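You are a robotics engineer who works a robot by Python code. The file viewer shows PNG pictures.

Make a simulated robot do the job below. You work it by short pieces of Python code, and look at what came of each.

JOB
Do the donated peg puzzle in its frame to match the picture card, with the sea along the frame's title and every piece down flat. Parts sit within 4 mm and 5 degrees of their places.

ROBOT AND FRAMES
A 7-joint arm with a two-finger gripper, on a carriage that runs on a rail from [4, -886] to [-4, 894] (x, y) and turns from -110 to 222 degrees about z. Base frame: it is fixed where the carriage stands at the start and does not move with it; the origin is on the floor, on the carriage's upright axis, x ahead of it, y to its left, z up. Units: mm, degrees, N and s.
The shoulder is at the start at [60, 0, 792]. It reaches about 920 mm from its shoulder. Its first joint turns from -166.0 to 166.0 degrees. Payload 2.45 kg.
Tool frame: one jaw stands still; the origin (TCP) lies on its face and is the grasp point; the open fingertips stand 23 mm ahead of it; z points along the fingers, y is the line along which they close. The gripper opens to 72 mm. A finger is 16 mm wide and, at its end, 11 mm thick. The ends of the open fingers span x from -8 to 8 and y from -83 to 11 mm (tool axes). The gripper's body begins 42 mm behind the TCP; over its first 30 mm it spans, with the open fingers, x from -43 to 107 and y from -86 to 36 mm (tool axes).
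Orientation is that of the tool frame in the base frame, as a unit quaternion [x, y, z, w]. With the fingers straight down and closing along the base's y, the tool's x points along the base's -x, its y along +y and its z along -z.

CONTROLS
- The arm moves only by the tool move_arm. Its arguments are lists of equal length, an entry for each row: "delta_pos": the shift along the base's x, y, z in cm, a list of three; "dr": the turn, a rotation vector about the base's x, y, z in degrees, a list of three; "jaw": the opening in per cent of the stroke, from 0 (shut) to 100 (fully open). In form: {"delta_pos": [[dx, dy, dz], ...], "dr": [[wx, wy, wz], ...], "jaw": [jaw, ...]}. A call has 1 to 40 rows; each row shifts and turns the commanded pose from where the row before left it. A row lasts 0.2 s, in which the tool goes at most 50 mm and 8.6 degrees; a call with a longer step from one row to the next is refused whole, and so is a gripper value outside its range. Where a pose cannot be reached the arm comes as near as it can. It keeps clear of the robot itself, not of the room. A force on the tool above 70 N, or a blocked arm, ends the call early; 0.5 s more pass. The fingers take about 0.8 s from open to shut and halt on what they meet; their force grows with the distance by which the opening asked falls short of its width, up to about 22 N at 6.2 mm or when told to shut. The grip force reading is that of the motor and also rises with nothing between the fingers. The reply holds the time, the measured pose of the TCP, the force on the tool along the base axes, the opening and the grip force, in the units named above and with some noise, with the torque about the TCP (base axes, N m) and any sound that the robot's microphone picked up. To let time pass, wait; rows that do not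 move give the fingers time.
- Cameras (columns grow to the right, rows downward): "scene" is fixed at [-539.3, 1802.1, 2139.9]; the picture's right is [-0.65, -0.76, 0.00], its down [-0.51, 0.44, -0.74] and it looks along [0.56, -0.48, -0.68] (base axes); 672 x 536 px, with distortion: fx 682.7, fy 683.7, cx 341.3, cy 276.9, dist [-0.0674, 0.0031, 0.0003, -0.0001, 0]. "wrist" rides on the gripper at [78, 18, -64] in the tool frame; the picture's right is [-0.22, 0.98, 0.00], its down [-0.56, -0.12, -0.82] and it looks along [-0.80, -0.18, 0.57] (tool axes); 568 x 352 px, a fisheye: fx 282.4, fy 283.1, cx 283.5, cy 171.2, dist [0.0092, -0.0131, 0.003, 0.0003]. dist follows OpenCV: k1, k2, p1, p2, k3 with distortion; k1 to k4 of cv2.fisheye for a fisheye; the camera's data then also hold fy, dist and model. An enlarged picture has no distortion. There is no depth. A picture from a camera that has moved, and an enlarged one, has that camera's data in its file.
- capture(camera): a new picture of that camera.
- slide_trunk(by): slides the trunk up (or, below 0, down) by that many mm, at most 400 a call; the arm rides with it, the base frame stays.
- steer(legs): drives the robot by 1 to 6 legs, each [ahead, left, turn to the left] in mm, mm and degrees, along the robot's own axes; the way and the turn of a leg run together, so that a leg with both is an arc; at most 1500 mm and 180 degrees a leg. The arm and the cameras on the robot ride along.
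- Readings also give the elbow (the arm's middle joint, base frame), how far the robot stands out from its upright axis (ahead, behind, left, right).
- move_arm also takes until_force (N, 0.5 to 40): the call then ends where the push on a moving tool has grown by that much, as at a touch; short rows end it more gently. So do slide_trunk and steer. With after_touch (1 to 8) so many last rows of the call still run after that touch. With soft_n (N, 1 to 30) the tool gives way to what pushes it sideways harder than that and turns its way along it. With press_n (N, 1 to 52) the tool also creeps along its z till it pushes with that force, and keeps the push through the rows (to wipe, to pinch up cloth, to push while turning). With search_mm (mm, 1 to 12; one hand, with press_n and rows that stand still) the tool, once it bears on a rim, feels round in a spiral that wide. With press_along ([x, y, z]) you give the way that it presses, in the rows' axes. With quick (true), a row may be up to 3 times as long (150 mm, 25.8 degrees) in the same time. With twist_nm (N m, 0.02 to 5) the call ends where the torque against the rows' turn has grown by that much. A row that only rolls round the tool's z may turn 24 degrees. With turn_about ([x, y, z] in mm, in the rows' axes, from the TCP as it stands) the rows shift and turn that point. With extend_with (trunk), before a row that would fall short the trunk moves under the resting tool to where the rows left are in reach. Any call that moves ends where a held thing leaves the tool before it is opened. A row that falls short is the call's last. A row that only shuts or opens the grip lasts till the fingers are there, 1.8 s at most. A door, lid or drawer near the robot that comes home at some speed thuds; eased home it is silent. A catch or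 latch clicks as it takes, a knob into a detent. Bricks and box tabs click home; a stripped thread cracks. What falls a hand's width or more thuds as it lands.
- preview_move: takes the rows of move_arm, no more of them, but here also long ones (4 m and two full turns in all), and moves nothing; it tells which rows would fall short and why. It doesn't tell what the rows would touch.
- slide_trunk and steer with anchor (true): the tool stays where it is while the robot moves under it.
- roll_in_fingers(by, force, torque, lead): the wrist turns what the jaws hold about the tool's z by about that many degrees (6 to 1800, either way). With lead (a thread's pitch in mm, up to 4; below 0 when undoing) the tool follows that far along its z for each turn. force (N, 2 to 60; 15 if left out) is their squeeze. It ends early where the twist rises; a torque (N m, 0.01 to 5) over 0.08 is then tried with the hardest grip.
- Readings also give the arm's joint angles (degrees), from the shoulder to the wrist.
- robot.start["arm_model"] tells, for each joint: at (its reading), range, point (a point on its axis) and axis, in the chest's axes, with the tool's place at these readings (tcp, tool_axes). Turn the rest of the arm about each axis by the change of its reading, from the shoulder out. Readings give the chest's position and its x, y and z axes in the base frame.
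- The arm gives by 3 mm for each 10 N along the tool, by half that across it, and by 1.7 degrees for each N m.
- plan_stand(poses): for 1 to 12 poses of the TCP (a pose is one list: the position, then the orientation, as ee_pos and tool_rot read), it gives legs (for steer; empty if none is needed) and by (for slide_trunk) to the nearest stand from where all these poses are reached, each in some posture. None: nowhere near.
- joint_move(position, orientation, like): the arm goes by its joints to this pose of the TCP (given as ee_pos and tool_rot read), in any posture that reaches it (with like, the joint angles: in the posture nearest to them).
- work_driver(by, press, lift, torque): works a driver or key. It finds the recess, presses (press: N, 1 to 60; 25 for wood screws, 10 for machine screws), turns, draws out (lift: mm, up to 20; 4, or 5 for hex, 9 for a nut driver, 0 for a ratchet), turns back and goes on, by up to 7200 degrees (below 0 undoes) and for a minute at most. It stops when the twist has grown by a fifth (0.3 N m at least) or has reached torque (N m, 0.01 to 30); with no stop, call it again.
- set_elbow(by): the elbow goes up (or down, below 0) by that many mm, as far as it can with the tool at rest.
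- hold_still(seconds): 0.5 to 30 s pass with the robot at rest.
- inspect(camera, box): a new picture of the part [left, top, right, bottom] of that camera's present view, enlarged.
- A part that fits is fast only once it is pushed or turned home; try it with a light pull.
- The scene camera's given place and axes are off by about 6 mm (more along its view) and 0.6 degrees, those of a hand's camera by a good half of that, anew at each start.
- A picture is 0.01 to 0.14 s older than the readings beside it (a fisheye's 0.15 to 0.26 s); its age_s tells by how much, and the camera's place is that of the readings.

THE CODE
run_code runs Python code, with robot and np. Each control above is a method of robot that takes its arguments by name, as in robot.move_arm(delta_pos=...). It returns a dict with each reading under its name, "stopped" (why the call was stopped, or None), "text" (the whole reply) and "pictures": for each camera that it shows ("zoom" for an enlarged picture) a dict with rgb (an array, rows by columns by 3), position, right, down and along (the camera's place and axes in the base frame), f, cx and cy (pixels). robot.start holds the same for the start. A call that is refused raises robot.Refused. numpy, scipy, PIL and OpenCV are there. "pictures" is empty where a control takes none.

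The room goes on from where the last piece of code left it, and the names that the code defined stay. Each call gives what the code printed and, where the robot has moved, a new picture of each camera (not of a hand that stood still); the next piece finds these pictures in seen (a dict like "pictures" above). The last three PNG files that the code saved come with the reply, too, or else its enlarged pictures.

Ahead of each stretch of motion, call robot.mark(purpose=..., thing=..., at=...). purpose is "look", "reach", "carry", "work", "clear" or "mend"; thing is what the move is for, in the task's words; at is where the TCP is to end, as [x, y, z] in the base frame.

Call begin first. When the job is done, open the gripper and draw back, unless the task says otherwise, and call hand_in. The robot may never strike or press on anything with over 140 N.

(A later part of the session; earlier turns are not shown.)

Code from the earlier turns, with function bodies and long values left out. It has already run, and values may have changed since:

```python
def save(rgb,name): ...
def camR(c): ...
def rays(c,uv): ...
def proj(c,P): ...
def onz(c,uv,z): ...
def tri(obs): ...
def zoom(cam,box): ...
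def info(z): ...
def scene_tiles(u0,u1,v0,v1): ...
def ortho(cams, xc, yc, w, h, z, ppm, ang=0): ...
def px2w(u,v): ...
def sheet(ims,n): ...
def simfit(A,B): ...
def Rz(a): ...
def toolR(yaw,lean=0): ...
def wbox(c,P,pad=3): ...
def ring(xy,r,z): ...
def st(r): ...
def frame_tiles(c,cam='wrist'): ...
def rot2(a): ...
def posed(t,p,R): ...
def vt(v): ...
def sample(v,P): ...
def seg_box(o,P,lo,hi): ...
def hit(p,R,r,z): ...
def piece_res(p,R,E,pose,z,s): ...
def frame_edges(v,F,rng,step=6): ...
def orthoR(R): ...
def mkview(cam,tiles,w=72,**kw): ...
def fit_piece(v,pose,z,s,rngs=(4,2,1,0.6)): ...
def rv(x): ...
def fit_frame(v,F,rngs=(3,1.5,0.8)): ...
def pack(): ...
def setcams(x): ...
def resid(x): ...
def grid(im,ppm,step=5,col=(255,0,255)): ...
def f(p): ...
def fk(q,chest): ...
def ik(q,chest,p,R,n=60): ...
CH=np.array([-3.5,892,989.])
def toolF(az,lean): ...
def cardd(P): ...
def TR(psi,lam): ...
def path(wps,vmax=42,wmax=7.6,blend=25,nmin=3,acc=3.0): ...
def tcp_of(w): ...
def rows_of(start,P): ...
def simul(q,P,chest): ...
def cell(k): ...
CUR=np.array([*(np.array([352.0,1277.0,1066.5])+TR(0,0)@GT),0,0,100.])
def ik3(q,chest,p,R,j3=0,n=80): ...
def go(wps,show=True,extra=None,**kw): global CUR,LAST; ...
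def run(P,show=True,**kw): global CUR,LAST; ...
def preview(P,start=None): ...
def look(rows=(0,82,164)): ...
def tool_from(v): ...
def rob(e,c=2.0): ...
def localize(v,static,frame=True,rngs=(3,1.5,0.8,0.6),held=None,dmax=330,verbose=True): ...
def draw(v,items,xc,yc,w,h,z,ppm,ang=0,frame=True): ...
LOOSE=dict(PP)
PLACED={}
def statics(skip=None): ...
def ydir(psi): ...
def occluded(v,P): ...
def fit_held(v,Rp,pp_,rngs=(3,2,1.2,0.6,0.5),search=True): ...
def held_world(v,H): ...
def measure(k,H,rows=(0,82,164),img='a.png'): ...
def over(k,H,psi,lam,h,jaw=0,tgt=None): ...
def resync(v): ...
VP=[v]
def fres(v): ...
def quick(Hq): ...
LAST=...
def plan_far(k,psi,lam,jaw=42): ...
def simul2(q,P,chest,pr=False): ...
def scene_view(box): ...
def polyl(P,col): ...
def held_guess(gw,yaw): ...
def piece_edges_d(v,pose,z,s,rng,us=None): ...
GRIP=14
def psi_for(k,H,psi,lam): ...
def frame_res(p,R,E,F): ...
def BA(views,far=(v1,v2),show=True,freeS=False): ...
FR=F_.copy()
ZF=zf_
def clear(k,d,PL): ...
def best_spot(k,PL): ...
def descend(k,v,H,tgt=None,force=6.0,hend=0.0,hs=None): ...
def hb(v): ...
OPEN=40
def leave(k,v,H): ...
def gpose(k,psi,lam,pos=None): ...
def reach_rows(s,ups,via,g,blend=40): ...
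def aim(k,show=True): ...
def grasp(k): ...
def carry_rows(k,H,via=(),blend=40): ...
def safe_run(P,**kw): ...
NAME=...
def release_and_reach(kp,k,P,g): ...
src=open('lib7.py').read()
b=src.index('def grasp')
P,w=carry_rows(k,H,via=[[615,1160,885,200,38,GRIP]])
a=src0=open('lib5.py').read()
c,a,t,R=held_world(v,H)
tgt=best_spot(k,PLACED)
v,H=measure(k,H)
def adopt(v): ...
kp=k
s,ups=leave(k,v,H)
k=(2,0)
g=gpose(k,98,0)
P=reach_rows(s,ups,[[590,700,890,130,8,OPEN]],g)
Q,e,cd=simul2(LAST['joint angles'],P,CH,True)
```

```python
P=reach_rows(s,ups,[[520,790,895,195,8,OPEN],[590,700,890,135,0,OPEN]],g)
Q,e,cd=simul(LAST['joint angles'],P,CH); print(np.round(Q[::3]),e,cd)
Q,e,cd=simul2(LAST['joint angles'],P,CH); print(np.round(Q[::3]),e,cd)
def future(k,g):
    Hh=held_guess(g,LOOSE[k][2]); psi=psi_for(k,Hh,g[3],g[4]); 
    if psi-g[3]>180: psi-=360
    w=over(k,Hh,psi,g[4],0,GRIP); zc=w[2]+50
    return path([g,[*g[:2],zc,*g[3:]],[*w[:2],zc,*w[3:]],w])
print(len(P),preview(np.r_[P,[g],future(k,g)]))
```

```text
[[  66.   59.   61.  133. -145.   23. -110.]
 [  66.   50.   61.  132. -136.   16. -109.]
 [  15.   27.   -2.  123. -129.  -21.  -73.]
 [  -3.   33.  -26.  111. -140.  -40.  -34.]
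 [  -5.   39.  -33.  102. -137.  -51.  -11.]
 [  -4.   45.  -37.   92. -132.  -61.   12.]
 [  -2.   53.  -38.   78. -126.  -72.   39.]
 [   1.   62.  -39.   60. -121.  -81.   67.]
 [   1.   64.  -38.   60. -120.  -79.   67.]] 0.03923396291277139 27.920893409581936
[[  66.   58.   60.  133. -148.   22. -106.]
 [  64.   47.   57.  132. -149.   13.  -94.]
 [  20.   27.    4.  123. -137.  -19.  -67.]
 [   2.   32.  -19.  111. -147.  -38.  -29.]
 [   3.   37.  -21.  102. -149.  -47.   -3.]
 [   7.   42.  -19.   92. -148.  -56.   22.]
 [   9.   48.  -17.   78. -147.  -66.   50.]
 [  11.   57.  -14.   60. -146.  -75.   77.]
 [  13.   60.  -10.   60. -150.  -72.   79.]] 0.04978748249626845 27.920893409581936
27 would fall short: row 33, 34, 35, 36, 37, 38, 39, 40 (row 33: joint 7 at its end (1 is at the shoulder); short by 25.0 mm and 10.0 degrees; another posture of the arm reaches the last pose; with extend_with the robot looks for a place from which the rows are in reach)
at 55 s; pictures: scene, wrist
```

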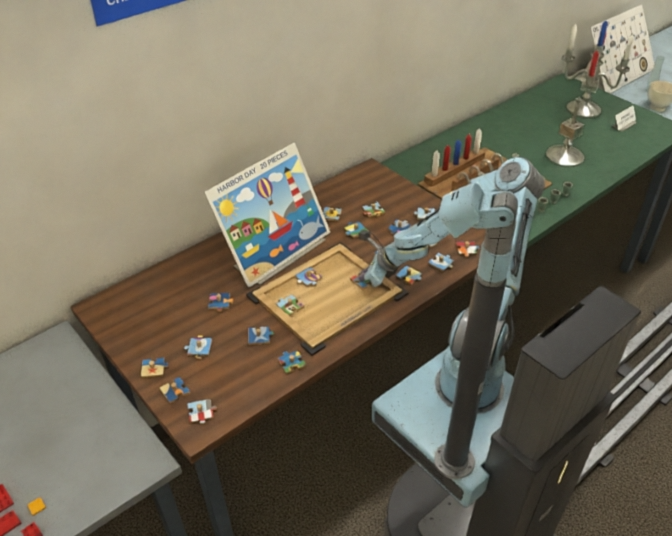

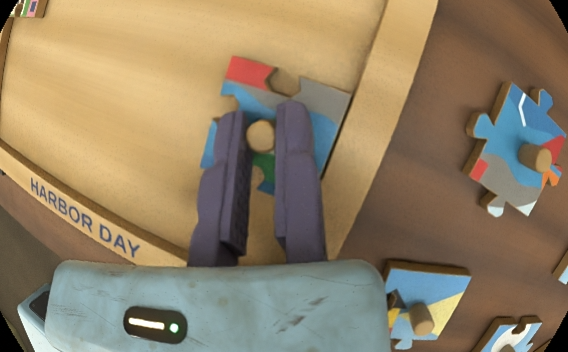

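```python
res=[]
for p1,l1 in ((170,41),(150,41),(150,30),(130,35),(165,30)):
    for p2,l2 in ((130,20),(110,10),(110,25)):
        via=[[530,790,890,p1,l1,OPEN],[610,705,890,p2,l2,OPEN]]
        P=reach_rows(s,ups,via,g); Q,e,cd=simul(LAST['joint angles'],P,CH)
        print(p1,l1,p2,l2,len(P),np.round(Q[-1]),round(Q[:,5].min()),round(abs(Q[:,4]).max()),round(e,1),round(cd),round(abs(np.diff(Q,axis=0)).max()),preview(np.r_[P,[g],future(k,g)])[:60])
```

```text
170 41 130 20 25 [  39.   70.   56.   60.  -80.   87. -115.] 18 145 0.0 28 8 every row is in reach
170 41 110 10 26 [  40.   70.   57.   60.  -81.   88. -114.] 18 145 0.0 28 12 every row is in reach
170 41 110 25 26 [  41.   72.   61.   60.  -85.   90. -114.] 18 145 0.0 28 11 every row is in reach
150 41 130 20 25 [  41.   72.   60.   60.  -85.   90. -114.] 20 145 0.0 28 10 every row is in reach
150 41 110 10 26 [  41.   72.   62.   60.  -86.   91. -114.] 20 145 0.0 28 12 every row is in reach
150 41 110 25 26 [  41.   73.   64.   60.  -89.   92. -114.] 20 145 0.0 28 11 every row is in reach
150 30 130 20 25 [  39.   69.   53.   60.  -76.   86. -115.] 19 145 0.0 28 9 every row is in reach
150 30 110 10 26 [  39.   69.   54.   60.  -77.   86. -115.] 19 145 0.0 28 12 every row is in reach
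150 30 110 25 26 [  39.   70.   56.   60.  -80.   87. -115.] 19 145 0.0 28 11 every row is in reach
130 35 130 20 26 [  40.   72.   60.   60.  -85.   90. -114.] 20 145 0.0 28 11 every row is in reach
130 35 110 10 26 [  41.   72.   61.   60.  -86.   91. -114.] 20 145 0.0 28 13 every row is in reach
130 35 110 25 26 [  41.   72.   62.   60.  -87.   91. -114.] 20 145 0.0 28 11 every row is in reach
165 30 130 20 25 [  37.   67.   49.   60.  -71.   83. -116.] 18 145 0.0 28 8 every row is in reach
165 30 110 10 26 [  37.   67.   49.   60.  -71.   84. -116.] 18 145 0.0 28 12 every row is in reach
165 30 110 25 26 [  38.   68.   52.   60.  -75.   85. -115.] 18 145 0.0 28 11 every row is in reach
at 55 s; pictures: scene, wrist
```

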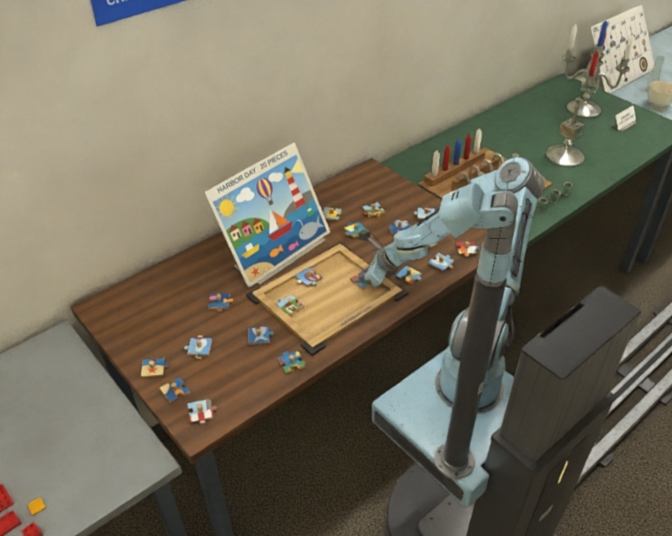

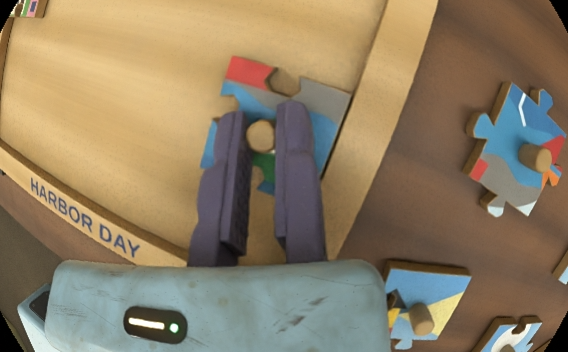

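```python
P=reach_rows(s,ups,[[530,790,890,165,30,OPEN],[610,705,890,130,18,OPEN]],g)
d=release_and_reach(kp,k,P,g)
```

```text
t 60.6 rows 24 err [ 1.25  1.87 -0.68] [ 0.15  0.17 -0.13] F [0.5, -0.3, -0.4] w 28.1 0.0 q [37.1, 67.2, 48.2, 59.8, -70.9, 83.6, -115.8] ch 988.4 []
held: n [17, 8, 15, 22] good 56 mad 0.028 dx [-1.27  0.47 -0.68  0.28 -0.02  0.38] sd [0.08 0.04 0.11 0.12 0.19 0.1 ]
hand is off by [ 0.64 -1.19 -0.68] yaw 172.01 171.63
at 61 s; pictures: scene, wrist, a.png
```

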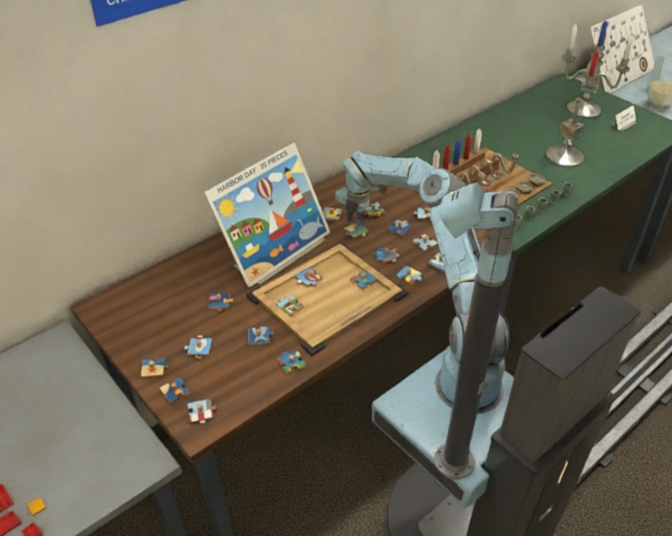

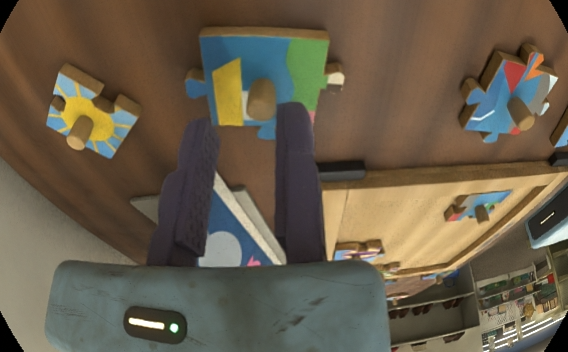

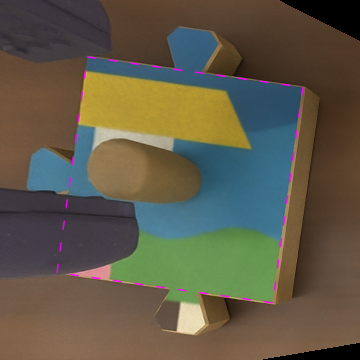

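```python
def carry_rows(k,H,via=(),blend=25,dpsi=0):
    tgt=best_spot(k,PLACED)
    psi=psi_for(k,H,CUR[3],CUR[4])+(tgt[2]-FR[2])+dpsi; w=over(k,H,psi,CUR[4],14.0,GRIP,tgt); zc=w[2]+36
    pts=[np.r_[CUR[:2],zc]]+[np.r_[q[:2],zc+4] for q in via]+[np.r_[w[:2],zc]]
    L=np.r_[0,np.cumsum(np.linalg.norm(np.diff(np.array(pts)[:,:2],axis=0),axis=1))]
    mid=[[*p,CUR[3]+(psi-CUR[3])*l/L[-1],CUR[4],GRIP] for p,l in zip(pts,L)]
    P=path([CUR]+mid+[w],blend=blend)
    return np.r_[P,[P[-1]]*2],w
def checked(P,cmin=12):
    Q,e,cd=simul(LAST['joint angles'],P,CH); print('rows',len(P),'card',round(cd),'q end',np.round(Q[-1]))
    assert cd>cmin and e<2,(cd,e)
    return P
def carry(k,H,via=(),dpsi=0):
    P,w=carry_rows(k,H,via,dpsi=dpsi); checked(P)
    robot.mark(purpose='carry',thing=NAME[k],at=(tcp_of(w)[0]-[0,0,14]).tolist())
    r=safe_run(P); assert r['stopped'] is None and r['gripper_width']>11
    v,H=measure(k,H); VP.append(v); return v,H
H=grasp(k)
v,H=carry(k,H,via=[(595,745)])
```

```text
t 62.2 rows 6 err [-1.95  1.37 -0.08] [ 0.06  0.25 -0.05] F [0.5, 0.6, 0.3] w 12.3 4.9 q [37.1, 68.6, 47.7, 60.7, -70.9, 81.3, -114.3] ch 988.3 []
aim off cell [-1.3  -1.06  0.35] least clearance 0.57
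rows 32 card 24 q end [ -0.  40.  27. 109. -40.  43. 107.]
t 68.7 rows 32 err [-0.34  2.05 -0.58] [-0.16 -0.02  0.13] F [0.0, 0.3, 0.0] w 12.3 8.0 q [1.6, 41.0, 29.2, 109.2, -43.0, 44.1, 109.1] ch 989.6 []
held: n [17, 0, 14, 22] good 53 mad 0.007 dx [-0.46  0.28 -0.24  0.08  0.24 -0.26] sd [0.07 0.03 0.08 0.24 0.16 0.08]
loc [-0.07  0.16 -0.11 -0.08  0.06 -0.04] sd [0.15 0.06 0.08 0.03 0.03 0.03] frame n 201 mad 0.06 {(2, 1): 18, (3, 4): 22, (1, 0): 47, (0, 2): 68}
vision-cmd [-1.83  1.88  0.13] [-0.08 -0.06  0.19]
held top [ 509.97 1053.25  829.44] yaw 0.48 tilt [-0.    0.19] | in tool [-0.06 -5.52 27.06] | off cell [-2.7   0.4   0.28] h 14.36
    (1, 0) off cell [-1.22 -0.9   0.81] was [-1.28 -0.75  0.87] 47
    (0, 2) off cell [-0.64  0.02 -0.2 ] was [-0.66  0.2  -0.15] 68
at 69 s; pictures: scene, wrist, a.png
```

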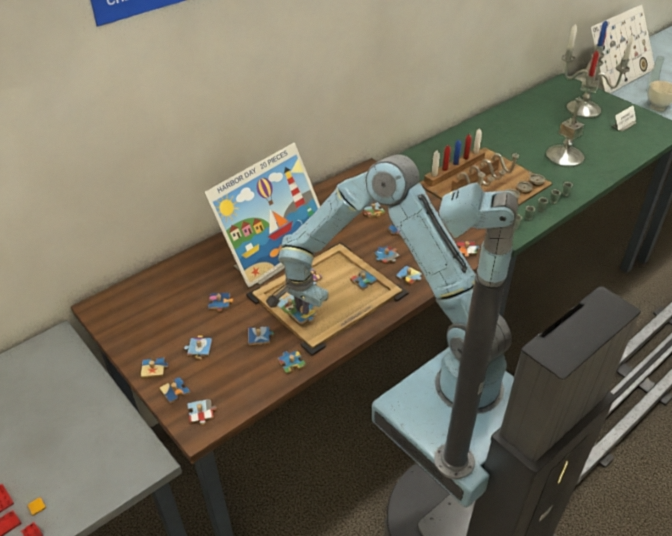

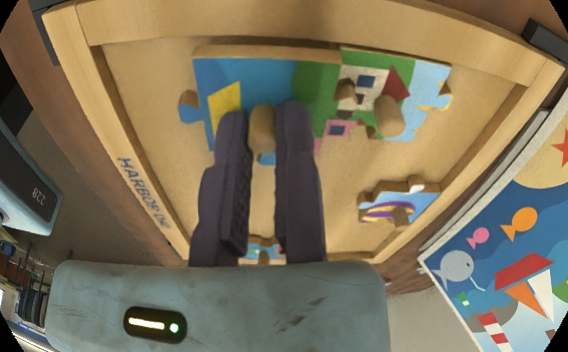

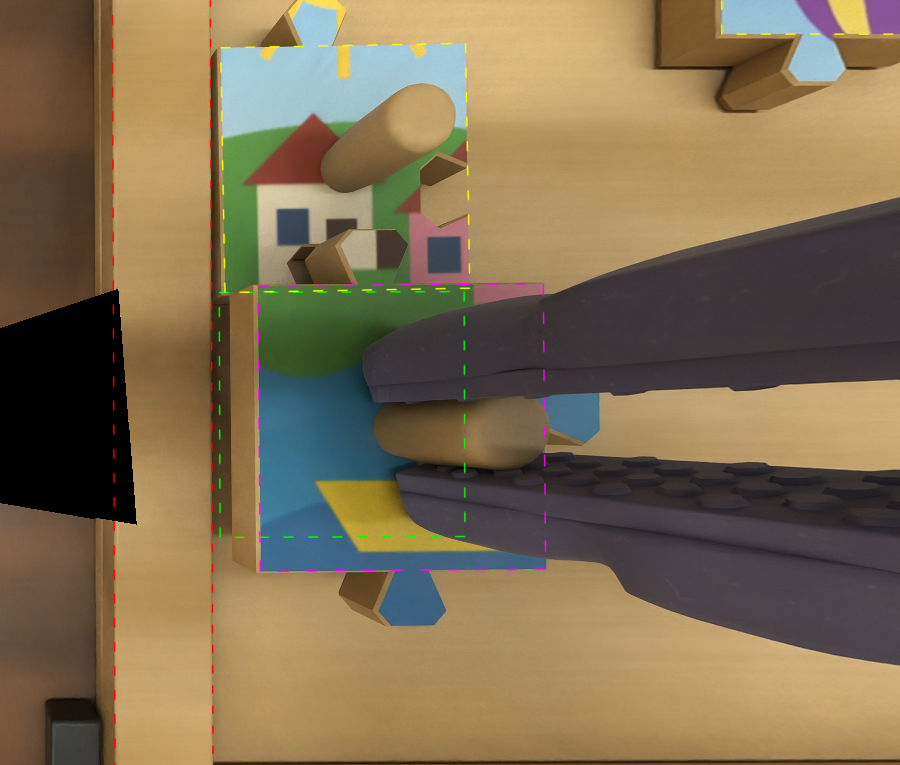

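```python
adopt(v); tgt=best_spot(k,PLACED)
r=descend(k,v,H,tgt,hend=0.2)
def slide_rows(frm,tos):
    P=[]
    for to in tos:
        d=np.array(to)-frm; P.append(CUR+[d[0],d[1],0,d[2],0,0])
    return P
if r['stopped'] is None:
    robot.mark(purpose='work',thing='white-house piece, snugged up by the yellow boat piece',at=tcp_of(CUR)[0].tolist())
    c0=cell(k)
    r=run(slide_rows(tgt,[c0+[-0.2,0,0.1],c0+[0.8,0.75,0],c0+[0.8,0.75,0],c0+[0,0,0],c0+[0,0,0],c0+[0,0,0]]),until_force=6)
    PLACED[(1,0)]=cell((1,0))+[-0.1,-0.3,0.2]
v,H=measure(k,H); VP.append(v)
```

```text
aim off cell [-1.26 -1.13  0.28] least clearance 0.58
t 71.0 rows 10 err [ 0.83 -1.57 -0.24] [-0.07 -0.09  0.12] F [0.3, 0.7, 0.8] w 12.3 7.8 q [0.9, 42.5, 28.0, 109.3, -43.4, 42.1, 110.1] ch 989.6 []
t 72.4 rows 6 err [2.07 0.63 0.36] [-0.07 -0.09 -0.01] F [0.1, -0.2, -1.1] w 12.3 7.6 q [0.7, 42.5, 27.8, 109.0, -43.2, 42.3, 110.4] ch 989.6 []
held: n [17, 0, 14, 22] good 53 mad 0.007 dx [-0.03  0.01 -0.01 -0.02 -0.11  0.04] sd [0.07 0.03 0.08 0.24 0.16 0.08]
loc [-0.43  0.71 -0.74 -0.03 -0.    0.08] sd [0.15 0.05 0.08 0.03 0.03 0.03] frame n 193 mad 0.1 {(2, 1): 8, (3, 4): 18, (1, 0): 64, (0, 2): 41}
vision-cmd [ 0.46  0.12 -0.31] [-0.07 -0.1  -0.03]
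held top [ 513.17 1052.93  814.97] yaw 0.01 tilt [-0.01  0.03] | in tool [-0.1  -5.51 27.05] | off cell [ 0.5   0.08 -0.19] h -0.11
    (1, 0) off cell [ 0.39 -0.1  -0.26] was [-0.1 -0.3  0.2] 64
    (0, 2) off cell [-0.69 -0.01 -0.22] was [-0.66  0.2  -0.15] 41
at 72 s; pictures: scene, wrist, a.png
```

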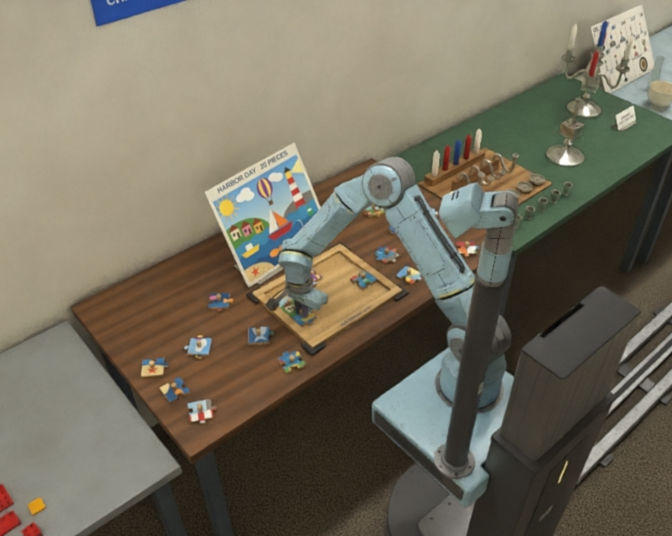

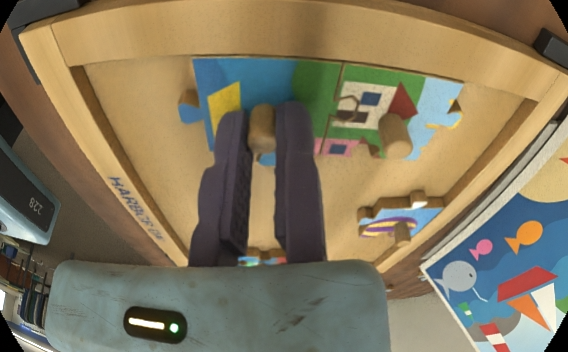

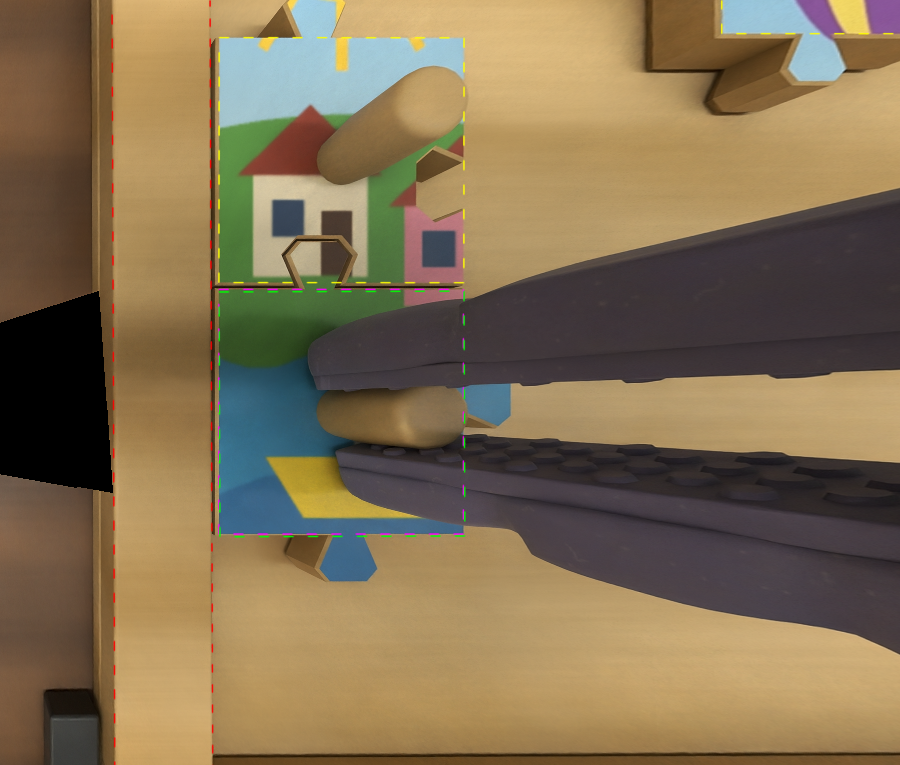

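```python
def nxt(k2,psi,lam=0,via=(),cvia=(),dpsi=0):
    global k,v,H
    kp=k; s,ups=leave(kp,v,H); g=gpose(k2,psi,lam)
    a=ups[-1]; b=g+[0,0,58,0,0,0]
    pts=[a[:2]]+[np.array(q[:2],float) for q in via]+[b[:2]]; L=np.r_[0,np.cumsum(np.linalg.norm(np.diff(np.array(pts),axis=0),axis=1))]
    vv=[list(q) if len(q)==6 else [q[0],q[1],885,a[3]+(psi-a[3])*l/L[-1],a[4]+(lam-a[4])*l/L[-1],OPEN] for q,l in zip(via,L[1:])]
    P=checked(reach_rows(s,ups,vv,g))
    k=k2; d=release_and_reach(kp,k,P,g); assert np.linalg.norm(d)<5
    H=grasp(k)
    v,H=carry(k,H,via=cvia,dpsi=dpsi)
def seat(hend=0.1):
    global v,H
    adopt(v); tgt=best_spot(k,PLACED)
    r=descend(k,v,H,tgt,hend=hend)
    v,H=measure(k,H); VP.append(v)
    c,a,t,R=held_world(v,H)
    return r['stopped'] is None and abs(c[2]-ZF)<0.8 and abs(np.r_[c[:2],a]-cell(k)).max()<0.75
nxt((3,4),-70)
```

```text
rows 15 card 137 q end [-13.  49.  30.  91. -45.  56. 109.]
t 75.9 rows 14 err [ 0.82  0.15 -0.38] [-0.19  0.13 -0.05] F [0.7, -0.3, -0.8] w 28.6 0.1 q [-12.3, 49.3, 29.7, 90.5, -45.3, 56.8, 108.9] ch 989.4 []
held: n [22, 22, 22, 11] good 77 mad 0.013 dx [ 0.28 -0.31 -0.17 -0.01  0.17  0.1 ] sd [0.08 0.04 0.12 0.14 0.11 0.08]
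hand is off by [ 0.38 -0.16 -0.17] yaw -124.89 -124.99
t 77.9 rows 6 err [ 0.22 -0.15 -0.38] [-0.19  0.13 -0.05] F [0.2, -0.8, -0.2] w 11.9 7.8 q [-13.0, 51.0, 28.7, 90.9, -45.4, 54.3, 110.3] ch 989.4 []
aim off cell [-0.28  0.19  0.07] least clearance 0.64
rows 26 card 134 q end [ 48.  42.  52. 127. -69.  46. -22.]
t 83.3 rows 26 err [-0.85  0.42 -0.18] [ 0.36 -0.2  -0.4 ] F [0.4, 0.7, -0.5] w 11.9 8.3 q [48.5, 42.5, 52.9, 126.6, -69.0, 46.3, -21.3] ch 990.7 []
held: n [0, 22, 22, 11] good 55 mad 0.004 dx [-0.52  0.36  0.26 -0.15  0.12 -0.1 ] sd [0.18 0.04 0.41 0.32 0.44 0.13]
loc [ 0.03 -1.42 -0.25  0.1  -0.03 -0.05] sd [0.08 0.09 0.14 0.02 0.03 0.02] frame n 132 mad 0.04 {(0, 4): 62, (2, 3): 81, (2, 4): 19}
vision-cmd [-0.27 -1.88  0.42] [ 0.17 -0.08 -0.34]
held top [456.94 827.65 829.22] yaw -0.16 tilt [0.03 0.04] | in tool [-0.12 -5.44 27.56] | off cell [-0.53 -1.   -0.37] h 14.15
    (2, 4) off cell [-0.02  0.65  0.36] was [-0.4   0.28  0.16] 19
at 83 s; pictures: scene, wrist, a.png
```

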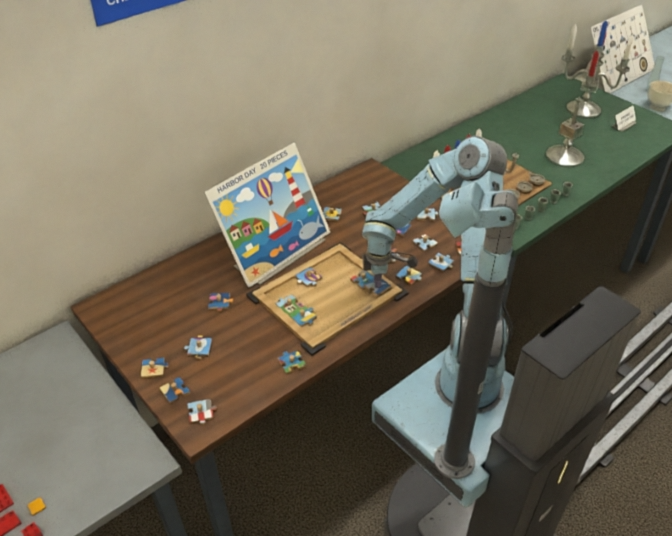

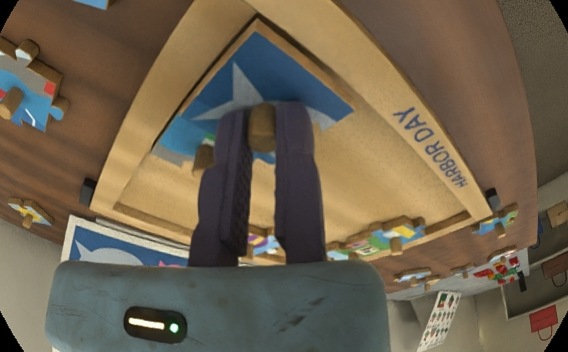

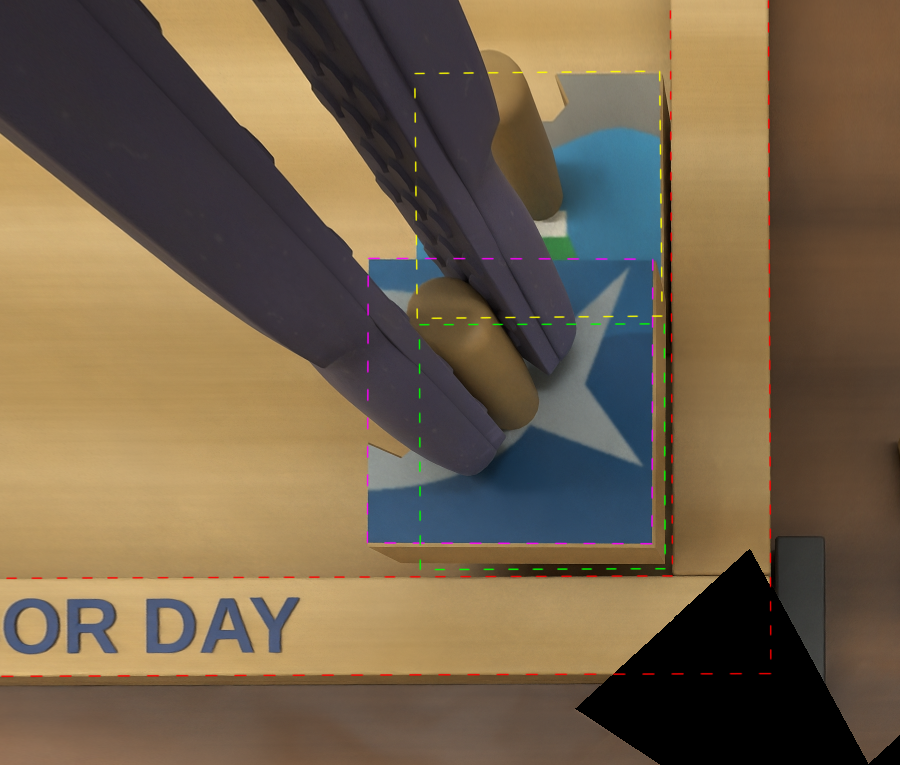

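```python
ok=seat(); print(ok)
```

```text
aim off cell [-0.12  0.34  0.15] least clearance 0.76
t 85.5 rows 10 err [1.64 1.8  0.66] [ 0.05 -0.1  -0.15] F [0.9, -0.4, -0.1] w 11.9 8.2 q [47.0, 43.8, 51.0, 126.7, -71.0, 44.8, -19.7] ch 990.7 []
held: n [11, 22, 22, 11] good 66 mad 0.005 dx [-0.06 -0.01  0.14  0.06  0.12  0.03] sd [0.07 0.03 0.08 0.15 0.13 0.06]
loc [-0.61 -1.62 -1.11  0.17 -0.05  0.03] sd [0.07 0.09 0.15 0.03 0.03 0.03] frame n 121 mad 0.04 {(0, 4): 43, (2, 3): 67, (2, 4): 45}
vision-cmd [ 0.53 -0.22  0.54] [ 0.17 -0.09 -0.04]
held top [457.94 828.85 815.57] yaw 0.69 tilt [0.08 0.14] | in tool [-0.19 -5.45 27.7 ] | off cell [0.47 0.2  0.48] h 0.5
    (2, 4) off cell [-0.01  0.79  0.45] was [-0.12  0.6   0.25] 45
True
at 86 s; pictures: scene, wrist, a.png
```

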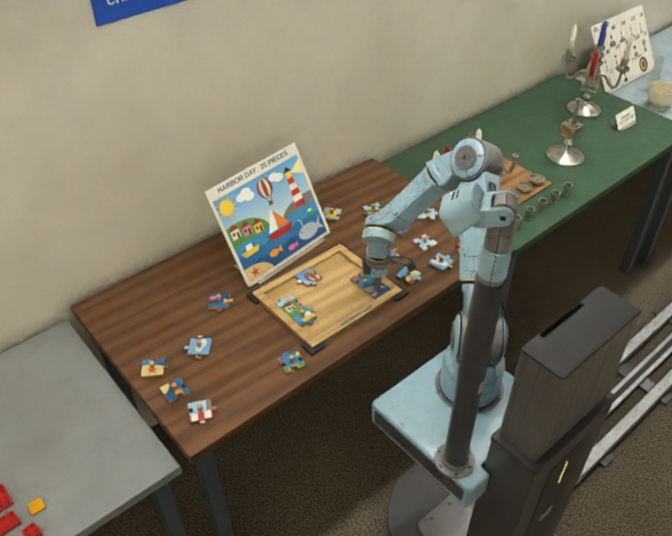

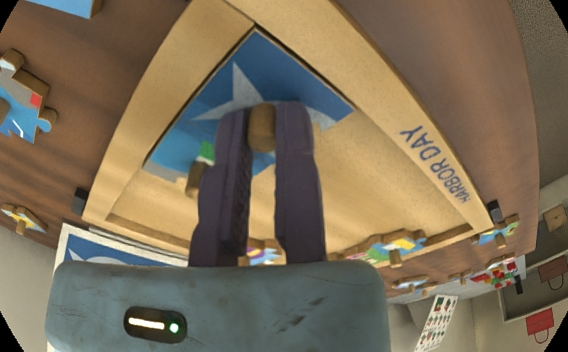

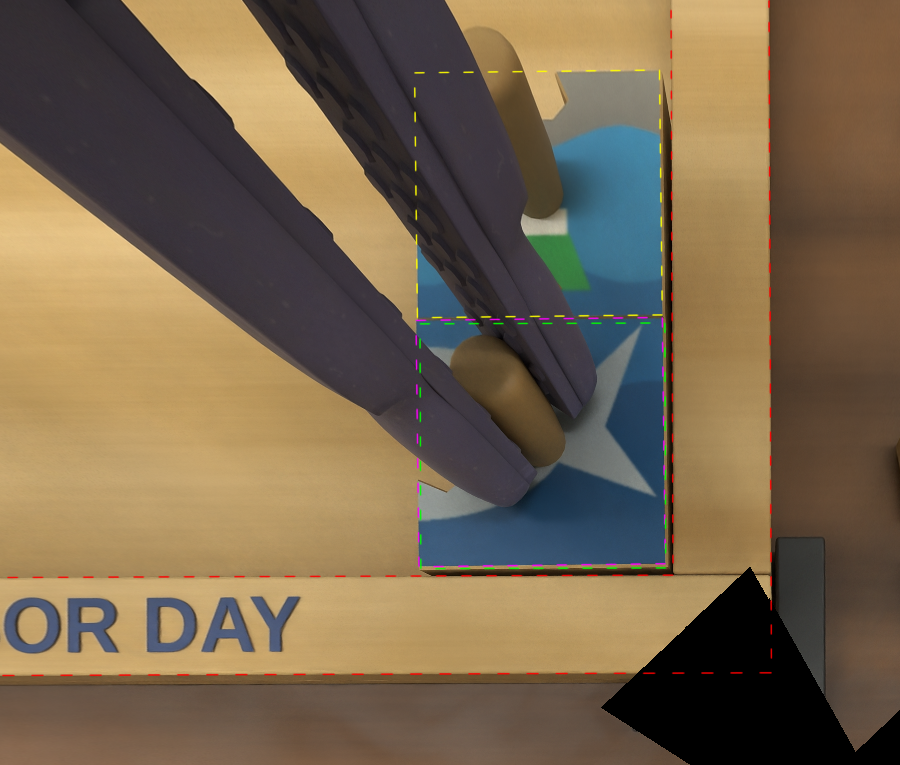

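```python
def leave(k,v,H,want=None):
    c,a,t,R=held_world(v,H); adopt(v); resync(v)
    y=ydir(CUR[3]); fin=np.r_[c[:2]-0.25*y[:2],a]; d=(cell(k) if want is None else want)-fin; h=c[2]-ZF
    if abs(d[:2]).max()>0.42 or abs(d[2])>0.45:
        d=0.85*d; w=CUR+[d[0],d[1],-max(0,h-0.1),d[2],0,0]; print('trim',d)
        r=run([w,w],show=False,until_force=6); fin=fin+d
    PLACED[k]=fin
    s=CUR.copy(); s[5]=34
    return s,[s+[*(2.0*y+[0,0,3]),0,0,0],s+[*(2.5*y+[0,0,48]),0,0,0]]
nxt((3,1),20)
```

```text
trim [-0.57 -0.05 -0.41]
rows 26 card 174 q end [-43.  77.  38.  25. -68.  99.   8.]
t 92.1 rows 25 err [ 0.46  3.01 -1.98] [-0.11 -0.02  0.28] F [-0.6, 0.2, -0.1] w 28.5 0.1 q [-44.5, 77.8, 35.2, 22.9, -65.5, 100.3, 6.5] ch 989.3 []
held: n [19, 22, 11, 7] good 59 mad 0.026 dx [ 0.89 -0.48 -0.63 -0.16 -0.11 -0.31] sd [0.07 0.05 0.11 0.13 0.2  0.1 ]
hand is off by [ 0.68  0.75 -0.63] yaw -93.44 -93.14
t 94.0 rows 6 err [-0.44  1.41  0.72] [0.   0.   0.28] F [-0.4, 0.4, 0.1] w 12.0 6.8 q [-43.6, 78.3, 35.7, 25.9, -64.7, 96.5, 9.2] ch 989.3 []
aim off cell [ 0.21 -0.    0.  ] least clearance 1.26
rows 23 card 174 q end [ 27.  45.  57. 125. -73.  51. -57.]
t 98.7 rows 23 err [-1.11  1.81 -0.98] [-0.29  0.19 -0.07] F [-0.4, 0.5, -0.8] w 12.0 7.5 q [28.2, 47.0, 58.8, 125.0, -75.4, 53.3, -55.4] ch 989.5 []
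held: n [17, 22, 11, 0] good 50 mad 0.004 dx [-0.29  0.26 -0.28 -0.01 -0.06 -0.07] sd [0.08 0.04 0.15 0.47 0.22 0.13]
loc [ 1.19 -1.61  0.32  0.09  0.04 -0.03] sd [0.16 0.17 0.16 0.05 0.04 0.04] frame n 120 mad 0.09 {(1, 0): 69, (0, 2): 22, (2, 0): 40}
vision-cmd [ 0.46 -0.18 -0.46] [-0.2   0.14 -0.02]
held top [457.13 996.54 828.88] yaw 0.11 tilt [-0.21  0.08] | in tool [ 0.11 -5.54 27.02] | off cell [ 0.25 -0.11 -0.09] h 13.8
    (1, 0) off cell [ 0.44 -0.01 -0.21] was [ 0.34 -0.11 -0.25] 69
    (0, 2) off cell [-0.56  0.04 -0.12] was [-0.66  0.2  -0.15] 22
    (2, 0) off cell [-0.18 -0.33 -0.13] was [ 0.26  0.01 -0.19] 40
at 99 s; pictures: scene, wrist, a.png
```

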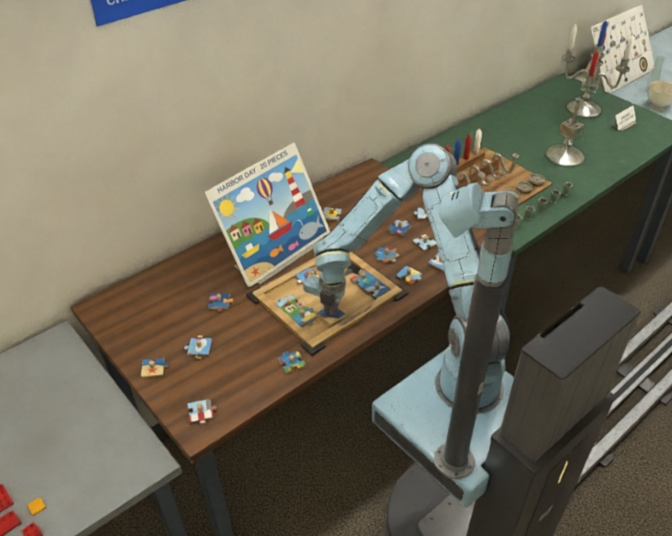

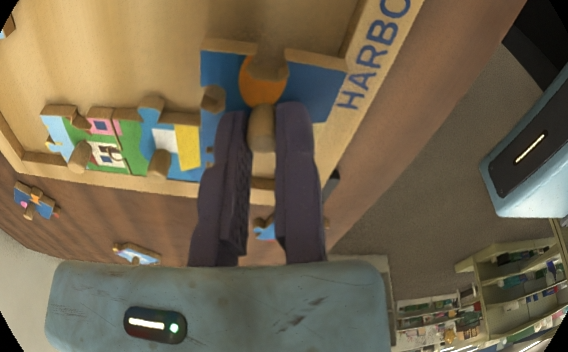

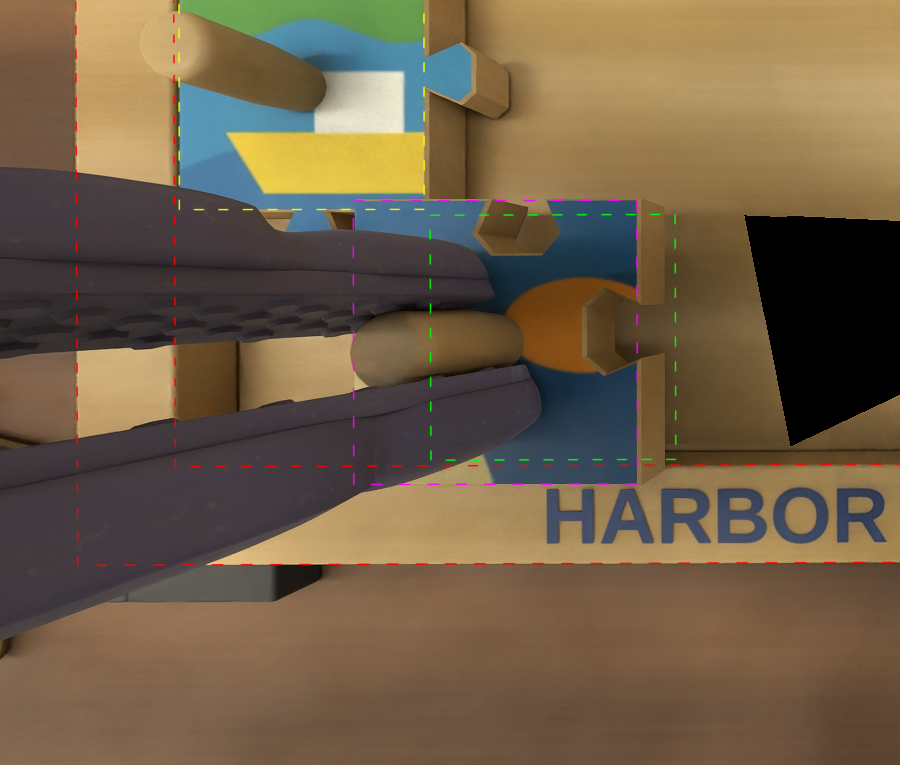

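```python
ok=seat(); print(ok)
def future(k,g,dpsi=0):
    Hh=held_guess(g,LOOSE[k][2]); psi=psi_for(k,Hh,g[3],g[4])+dpsi
    w=over(k,Hh,psi,g[4],0,GRIP); zc=w[2]+50
    return path([g,[*g[:2],zc,*g[3:]],[*w[:2],zc,*w[3:]],w])
def trial(k2,psi,lam,via=()):
    s=CUR.copy(); ups=[s+[0,0,3,0,0,0],s+[0,0,48,0,0,0]]; g=gpose(k2,psi,lam)
    P=reach_rows(s,ups,list(via),g); P=np.r_[P,[g]]; F=future(k2,g)
    Q,e,cd=simul(LAST['joint angles'],P,CH); Q2,e2,cd2=simul(Q[-1],F,CH)
    print(k2,psi,lam,'rows',len(P),len(F),'grasp',np.round(Q[-1]),'place',np.round(Q2[-1]),'err',round(e,1),round(e2,1),'card',round(cd),round(cd2),'|',preview(np.r_[P,F])[:110])
for psi,lam in ((195,28),(200,26),(210,25)): trial((3,0),psi,lam)
```

```text
aim off cell [ 0.21 -0.    0.  ] least clearance 1.26
t 100.9 rows 10 err [-1.51  1.82  1.81] [-0.29  0.19 -0.16] F [-0.4, 0.2, -0.2] w 12.0 7.0 q [27.2, 48.1, 57.1, 125.3, -77.2, 51.9, -53.3] ch 989.5 []
held: n [17, 22, 11, 0] good 50 mad 0.005 dx [-0.02 -0.02  0.08 -0.08 -0.   -0.01] sd [0.08 0.04 0.15 0.47 0.22 0.13]
loc [ 0.83 -1.79 -1.6   0.07 -0.05 -0.02] sd [0.13 0.17 0.15 0.04 0.04 0.04] frame n 112 mad 0.06 {(1, 0): 69, (0, 2): 11, (2, 0): 49}
vision-cmd [-0.23 -0.5   0.28] [-0.19  0.11 -0.11]
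held top [456.86 996.13 815.36] yaw 0.11 tilt [-0.29  0.04] | in tool [ 0.1  -5.56 27.09] | off cell [-0.02 -0.52 -0.1 ] h 0.29
    (1, 0) off cell [ 0.39 -0.09 -0.17] was [ 0.42 -0.03 -0.21] 69
    (0, 2) off cell [-0.58 -0.   -0.1 ] was [-0.61  0.1  -0.14] 11
    (2, 0) off cell [-0.26 -0.39 -0.14] was [-0.11 -0.28 -0.14] 49
True
(3, 0) 195 28 rows 24 19 grasp [ -34.   78.   49.   40.  -93.   69. -140.] place [  31.   52.   60.  136. -125.   33. -115.] err 0.0 0.0 card 131 174 | every row is in reach
(3, 0) 200 26 rows 24 19 grasp [ -34.   78.   51.   39.  -91.   69. -148.] place [  32.   52.   62.  134. -115.   32. -129.] err 0.0 0.0 card 131 173 | every row is in reach
(3, 0) 210 25 rows 25 19 grasp [ -31.   79.   54.   40.  -89.   67. -159.] place [  34.   55.   64.  131. -102.   32. -153.] err 0.0 0.0 card 130 172 | every row is in reach
at 101 s; pictures: scene, wrist, a.png
```

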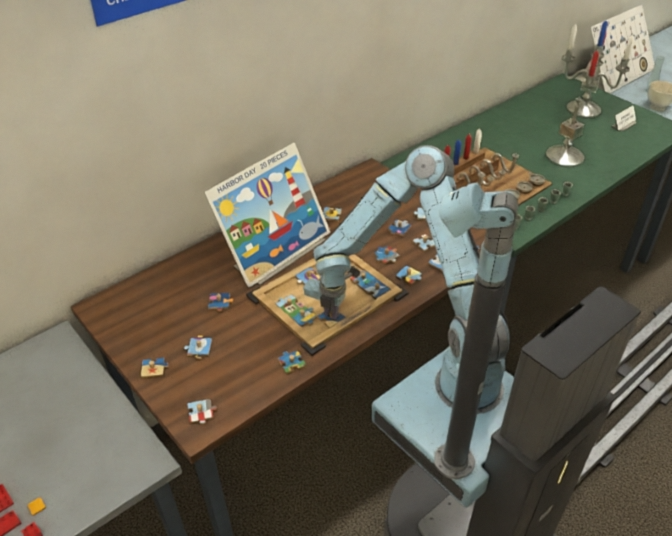

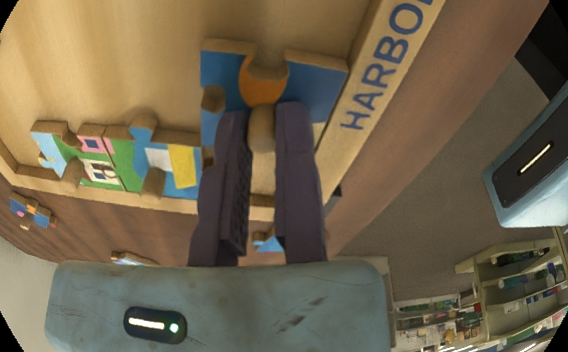

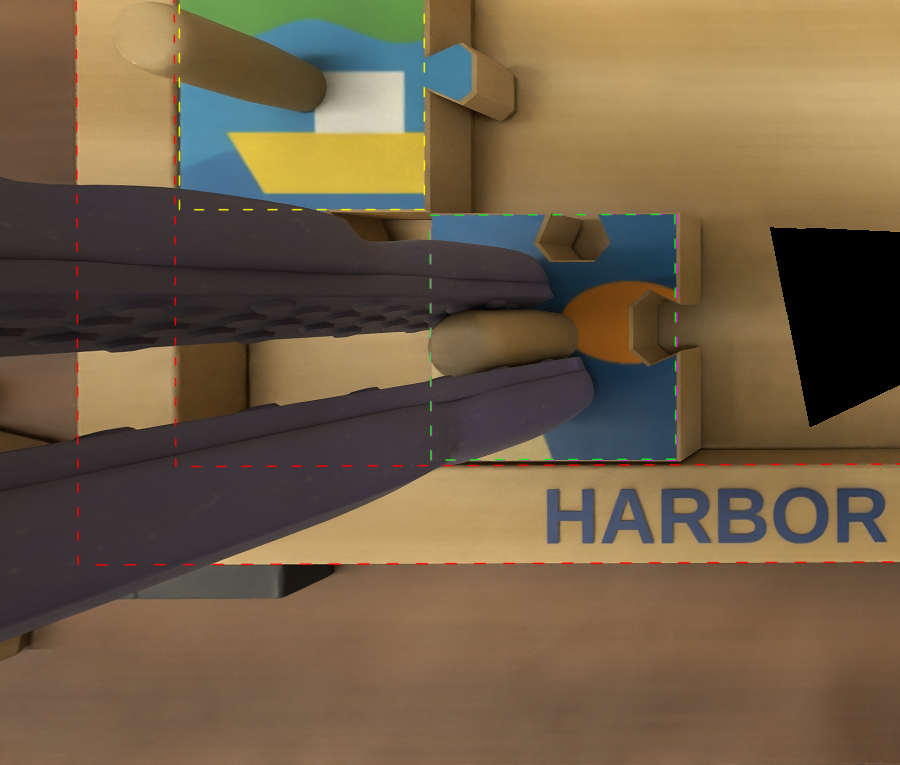

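```python
REL=0.58
def leave(k,v,H,want=None):
    c,a,t,R=held_world(v,H); adopt(v); resync(v)
    y=ydir(CUR[3]); fin=np.r_[c[:2]-REL*y[:2],a]; d=(cell(k) if want is None else want)-fin; h=c[2]-ZF
    if abs(d[:2]).max()>0.48 or abs(d[2])>0.5:
        d=0.85*d; w=CUR+[d[0],d[1],-max(0,h-0.1),d[2],0,0]; print('trim',d)
        r=run([w,w],show=False,until_force=6); fin=fin+d
    PLACED[k]=fin
    s=CUR.copy(); s[5]=34
    return s,[s+[*(2.0*y+[0,0,3]),0,0,0],s+[*(2.5*y+[0,0,48]),0,0,0]]
def descend(k,v,H,tgt=None,force=6.0,hend=0.0,hs=None):
    c,a,t,R=held_world(v,H); tgt=cell(k) if tgt is None else tgt
    resync(v); h0=c[2]-ZF; fin=cell(k)+np.r_[0.45*ydir(CUR[3])[:2],0]
    if hs is None: hs=[h for h in (12.3,11.3,10.3) if h<h0]+[9.0,7.2,4.6,2.0,0.5,hend,hend]
    P=[]
    for h in hs:
        tg=tgt+(fin-tgt)*np.clip((6-h)/5.5,0,1); dpsi=(tg[2]-a+180)%360-180
        off=np.r_[rot2(dpsi)@(CUR[:2]-c[:2]),CUR[2]-c[2]]
        P.append([*(np.r_[tg[:2],ZF+h]+off),CUR[3]+dpsi,CUR[4],CUR[5]])
    return run(P,until_force=force)
def seat(hend=0.0):
    global v,H
    adopt(v); tgt=best_spot(k,PLACED)
    r=descend(k,v,H,tgt,hend=hend)
    v,H=measure(k,H); VP.append(v)
    c,a,t,R=held_world(v,H)
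    return r['stopped'] is None and abs(c[2]-ZF)<0.8 and abs(np.r_[c[:2],a]-cell(k)).max()<1.2
PLACED[(3,4)]=PLACED[(3,4)]+[0.27,-0.19,0]
nxt((3,0),200,26)
```

```text
trim [-0.44  0.25  0.08]
rows 23 card 131 q end [ -34.   77.   51.   39.  -91.   71. -149.]
t 106.6 rows 22 err [-0.87  2.28 -0.76] [-0.01  0.07 -0.03] F [-0.6, 0.4, -0.2] w 28.0 0.1 q [-34.5, 76.4, 48.5, 37.8, -87.5, 70.4, -149.6] ch 989.5 []
held: n [22, 11, 0, 20] good 45 mad 0.051 dx [-0.62  2.26 -0.24  0.11  0.08 -0.22] sd [0.11 0.04 0.17 0.25 0.25 0.09]
hand is off by [-0.15  2.35  0.06] yaw -33.11 -32.89
t 108.3 rows 6 err [-0.77  0.68  0.34] [-0.01  0.07 -0.03] F [-0.4, 0.1, -0.1] w 11.8 4.6 q [-33.5, 78.1, 50.8, 39.1, -90.9, 69.5, -147.5] ch 989.8 []
aim off cell [-0.13 -0.06 -0.05] least clearance 0.65
rows 21 card 173 q end [  33.   50.   63.  134. -110.   30. -133.]
t 112.7 rows 21 err [-0.46 -0.01 -1.25] [-0.02  0.    0.12] F [0.1, -0.2, -0.1] w 11.8 8.0 q [33.1, 50.6, 63.1, 133.8, -110.4, 30.9, -132.6] ch 989.8 []
held: n [22, 11, 5, 20] good 56 mad 0.018 dx [-0.48  0.29  0.33  0.4   0.1  -0.02] sd [0.05 0.04 0.07 0.45 0.32 0.07]
loc [ 0.4   0.18  0.07 -0.07 -0.01 -0.41] sd [0.16 0.1  0.06 0.02 0.04 0.04] frame n 38 mad 0.09 {(2, 1): 75, (1, 0): 87, (0, 2): 31, (2, 4): 88, (2, 0): 73, (3, 4): 51, (3, 1): 36}
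vision-cmd [-0.75  0.39 -0.41] [-0.04 -0.11 -0.34]
held top [ 455.96 1052.56  828.15] yaw -0.2 tilt [ 0.35 -0.01] | in tool [-6.66 -5.51 26.11] | off cell [-0.72 -0.09 -0.41] h 13.08
    (1, 0) off cell [ 0.55  0.16 -0.1 ] was [ 0.4  -0.08 -0.18] 87
    (0, 2) off cell [-0.44  0.16 -0.25] was [-0.6   0.04 -0.13] 31
    (2, 4) off cell [0.02 0.83 0.55] was [-0.02  0.78  0.44] 88
    (2, 0) off cell [-0.09 -0.26 -0.11] was [-0.23 -0.38 -0.14] 73
    (3, 4) off cell [ 0.13 -0.18  0.06] was [ 0.37 -0.18  0.07] 51
    (3, 1) off cell [ 0.08  0.14 -0.37] was [ 0.08 -0.04 -0.01] 36
at 113 s; pictures: scene, wrist, a.png
```

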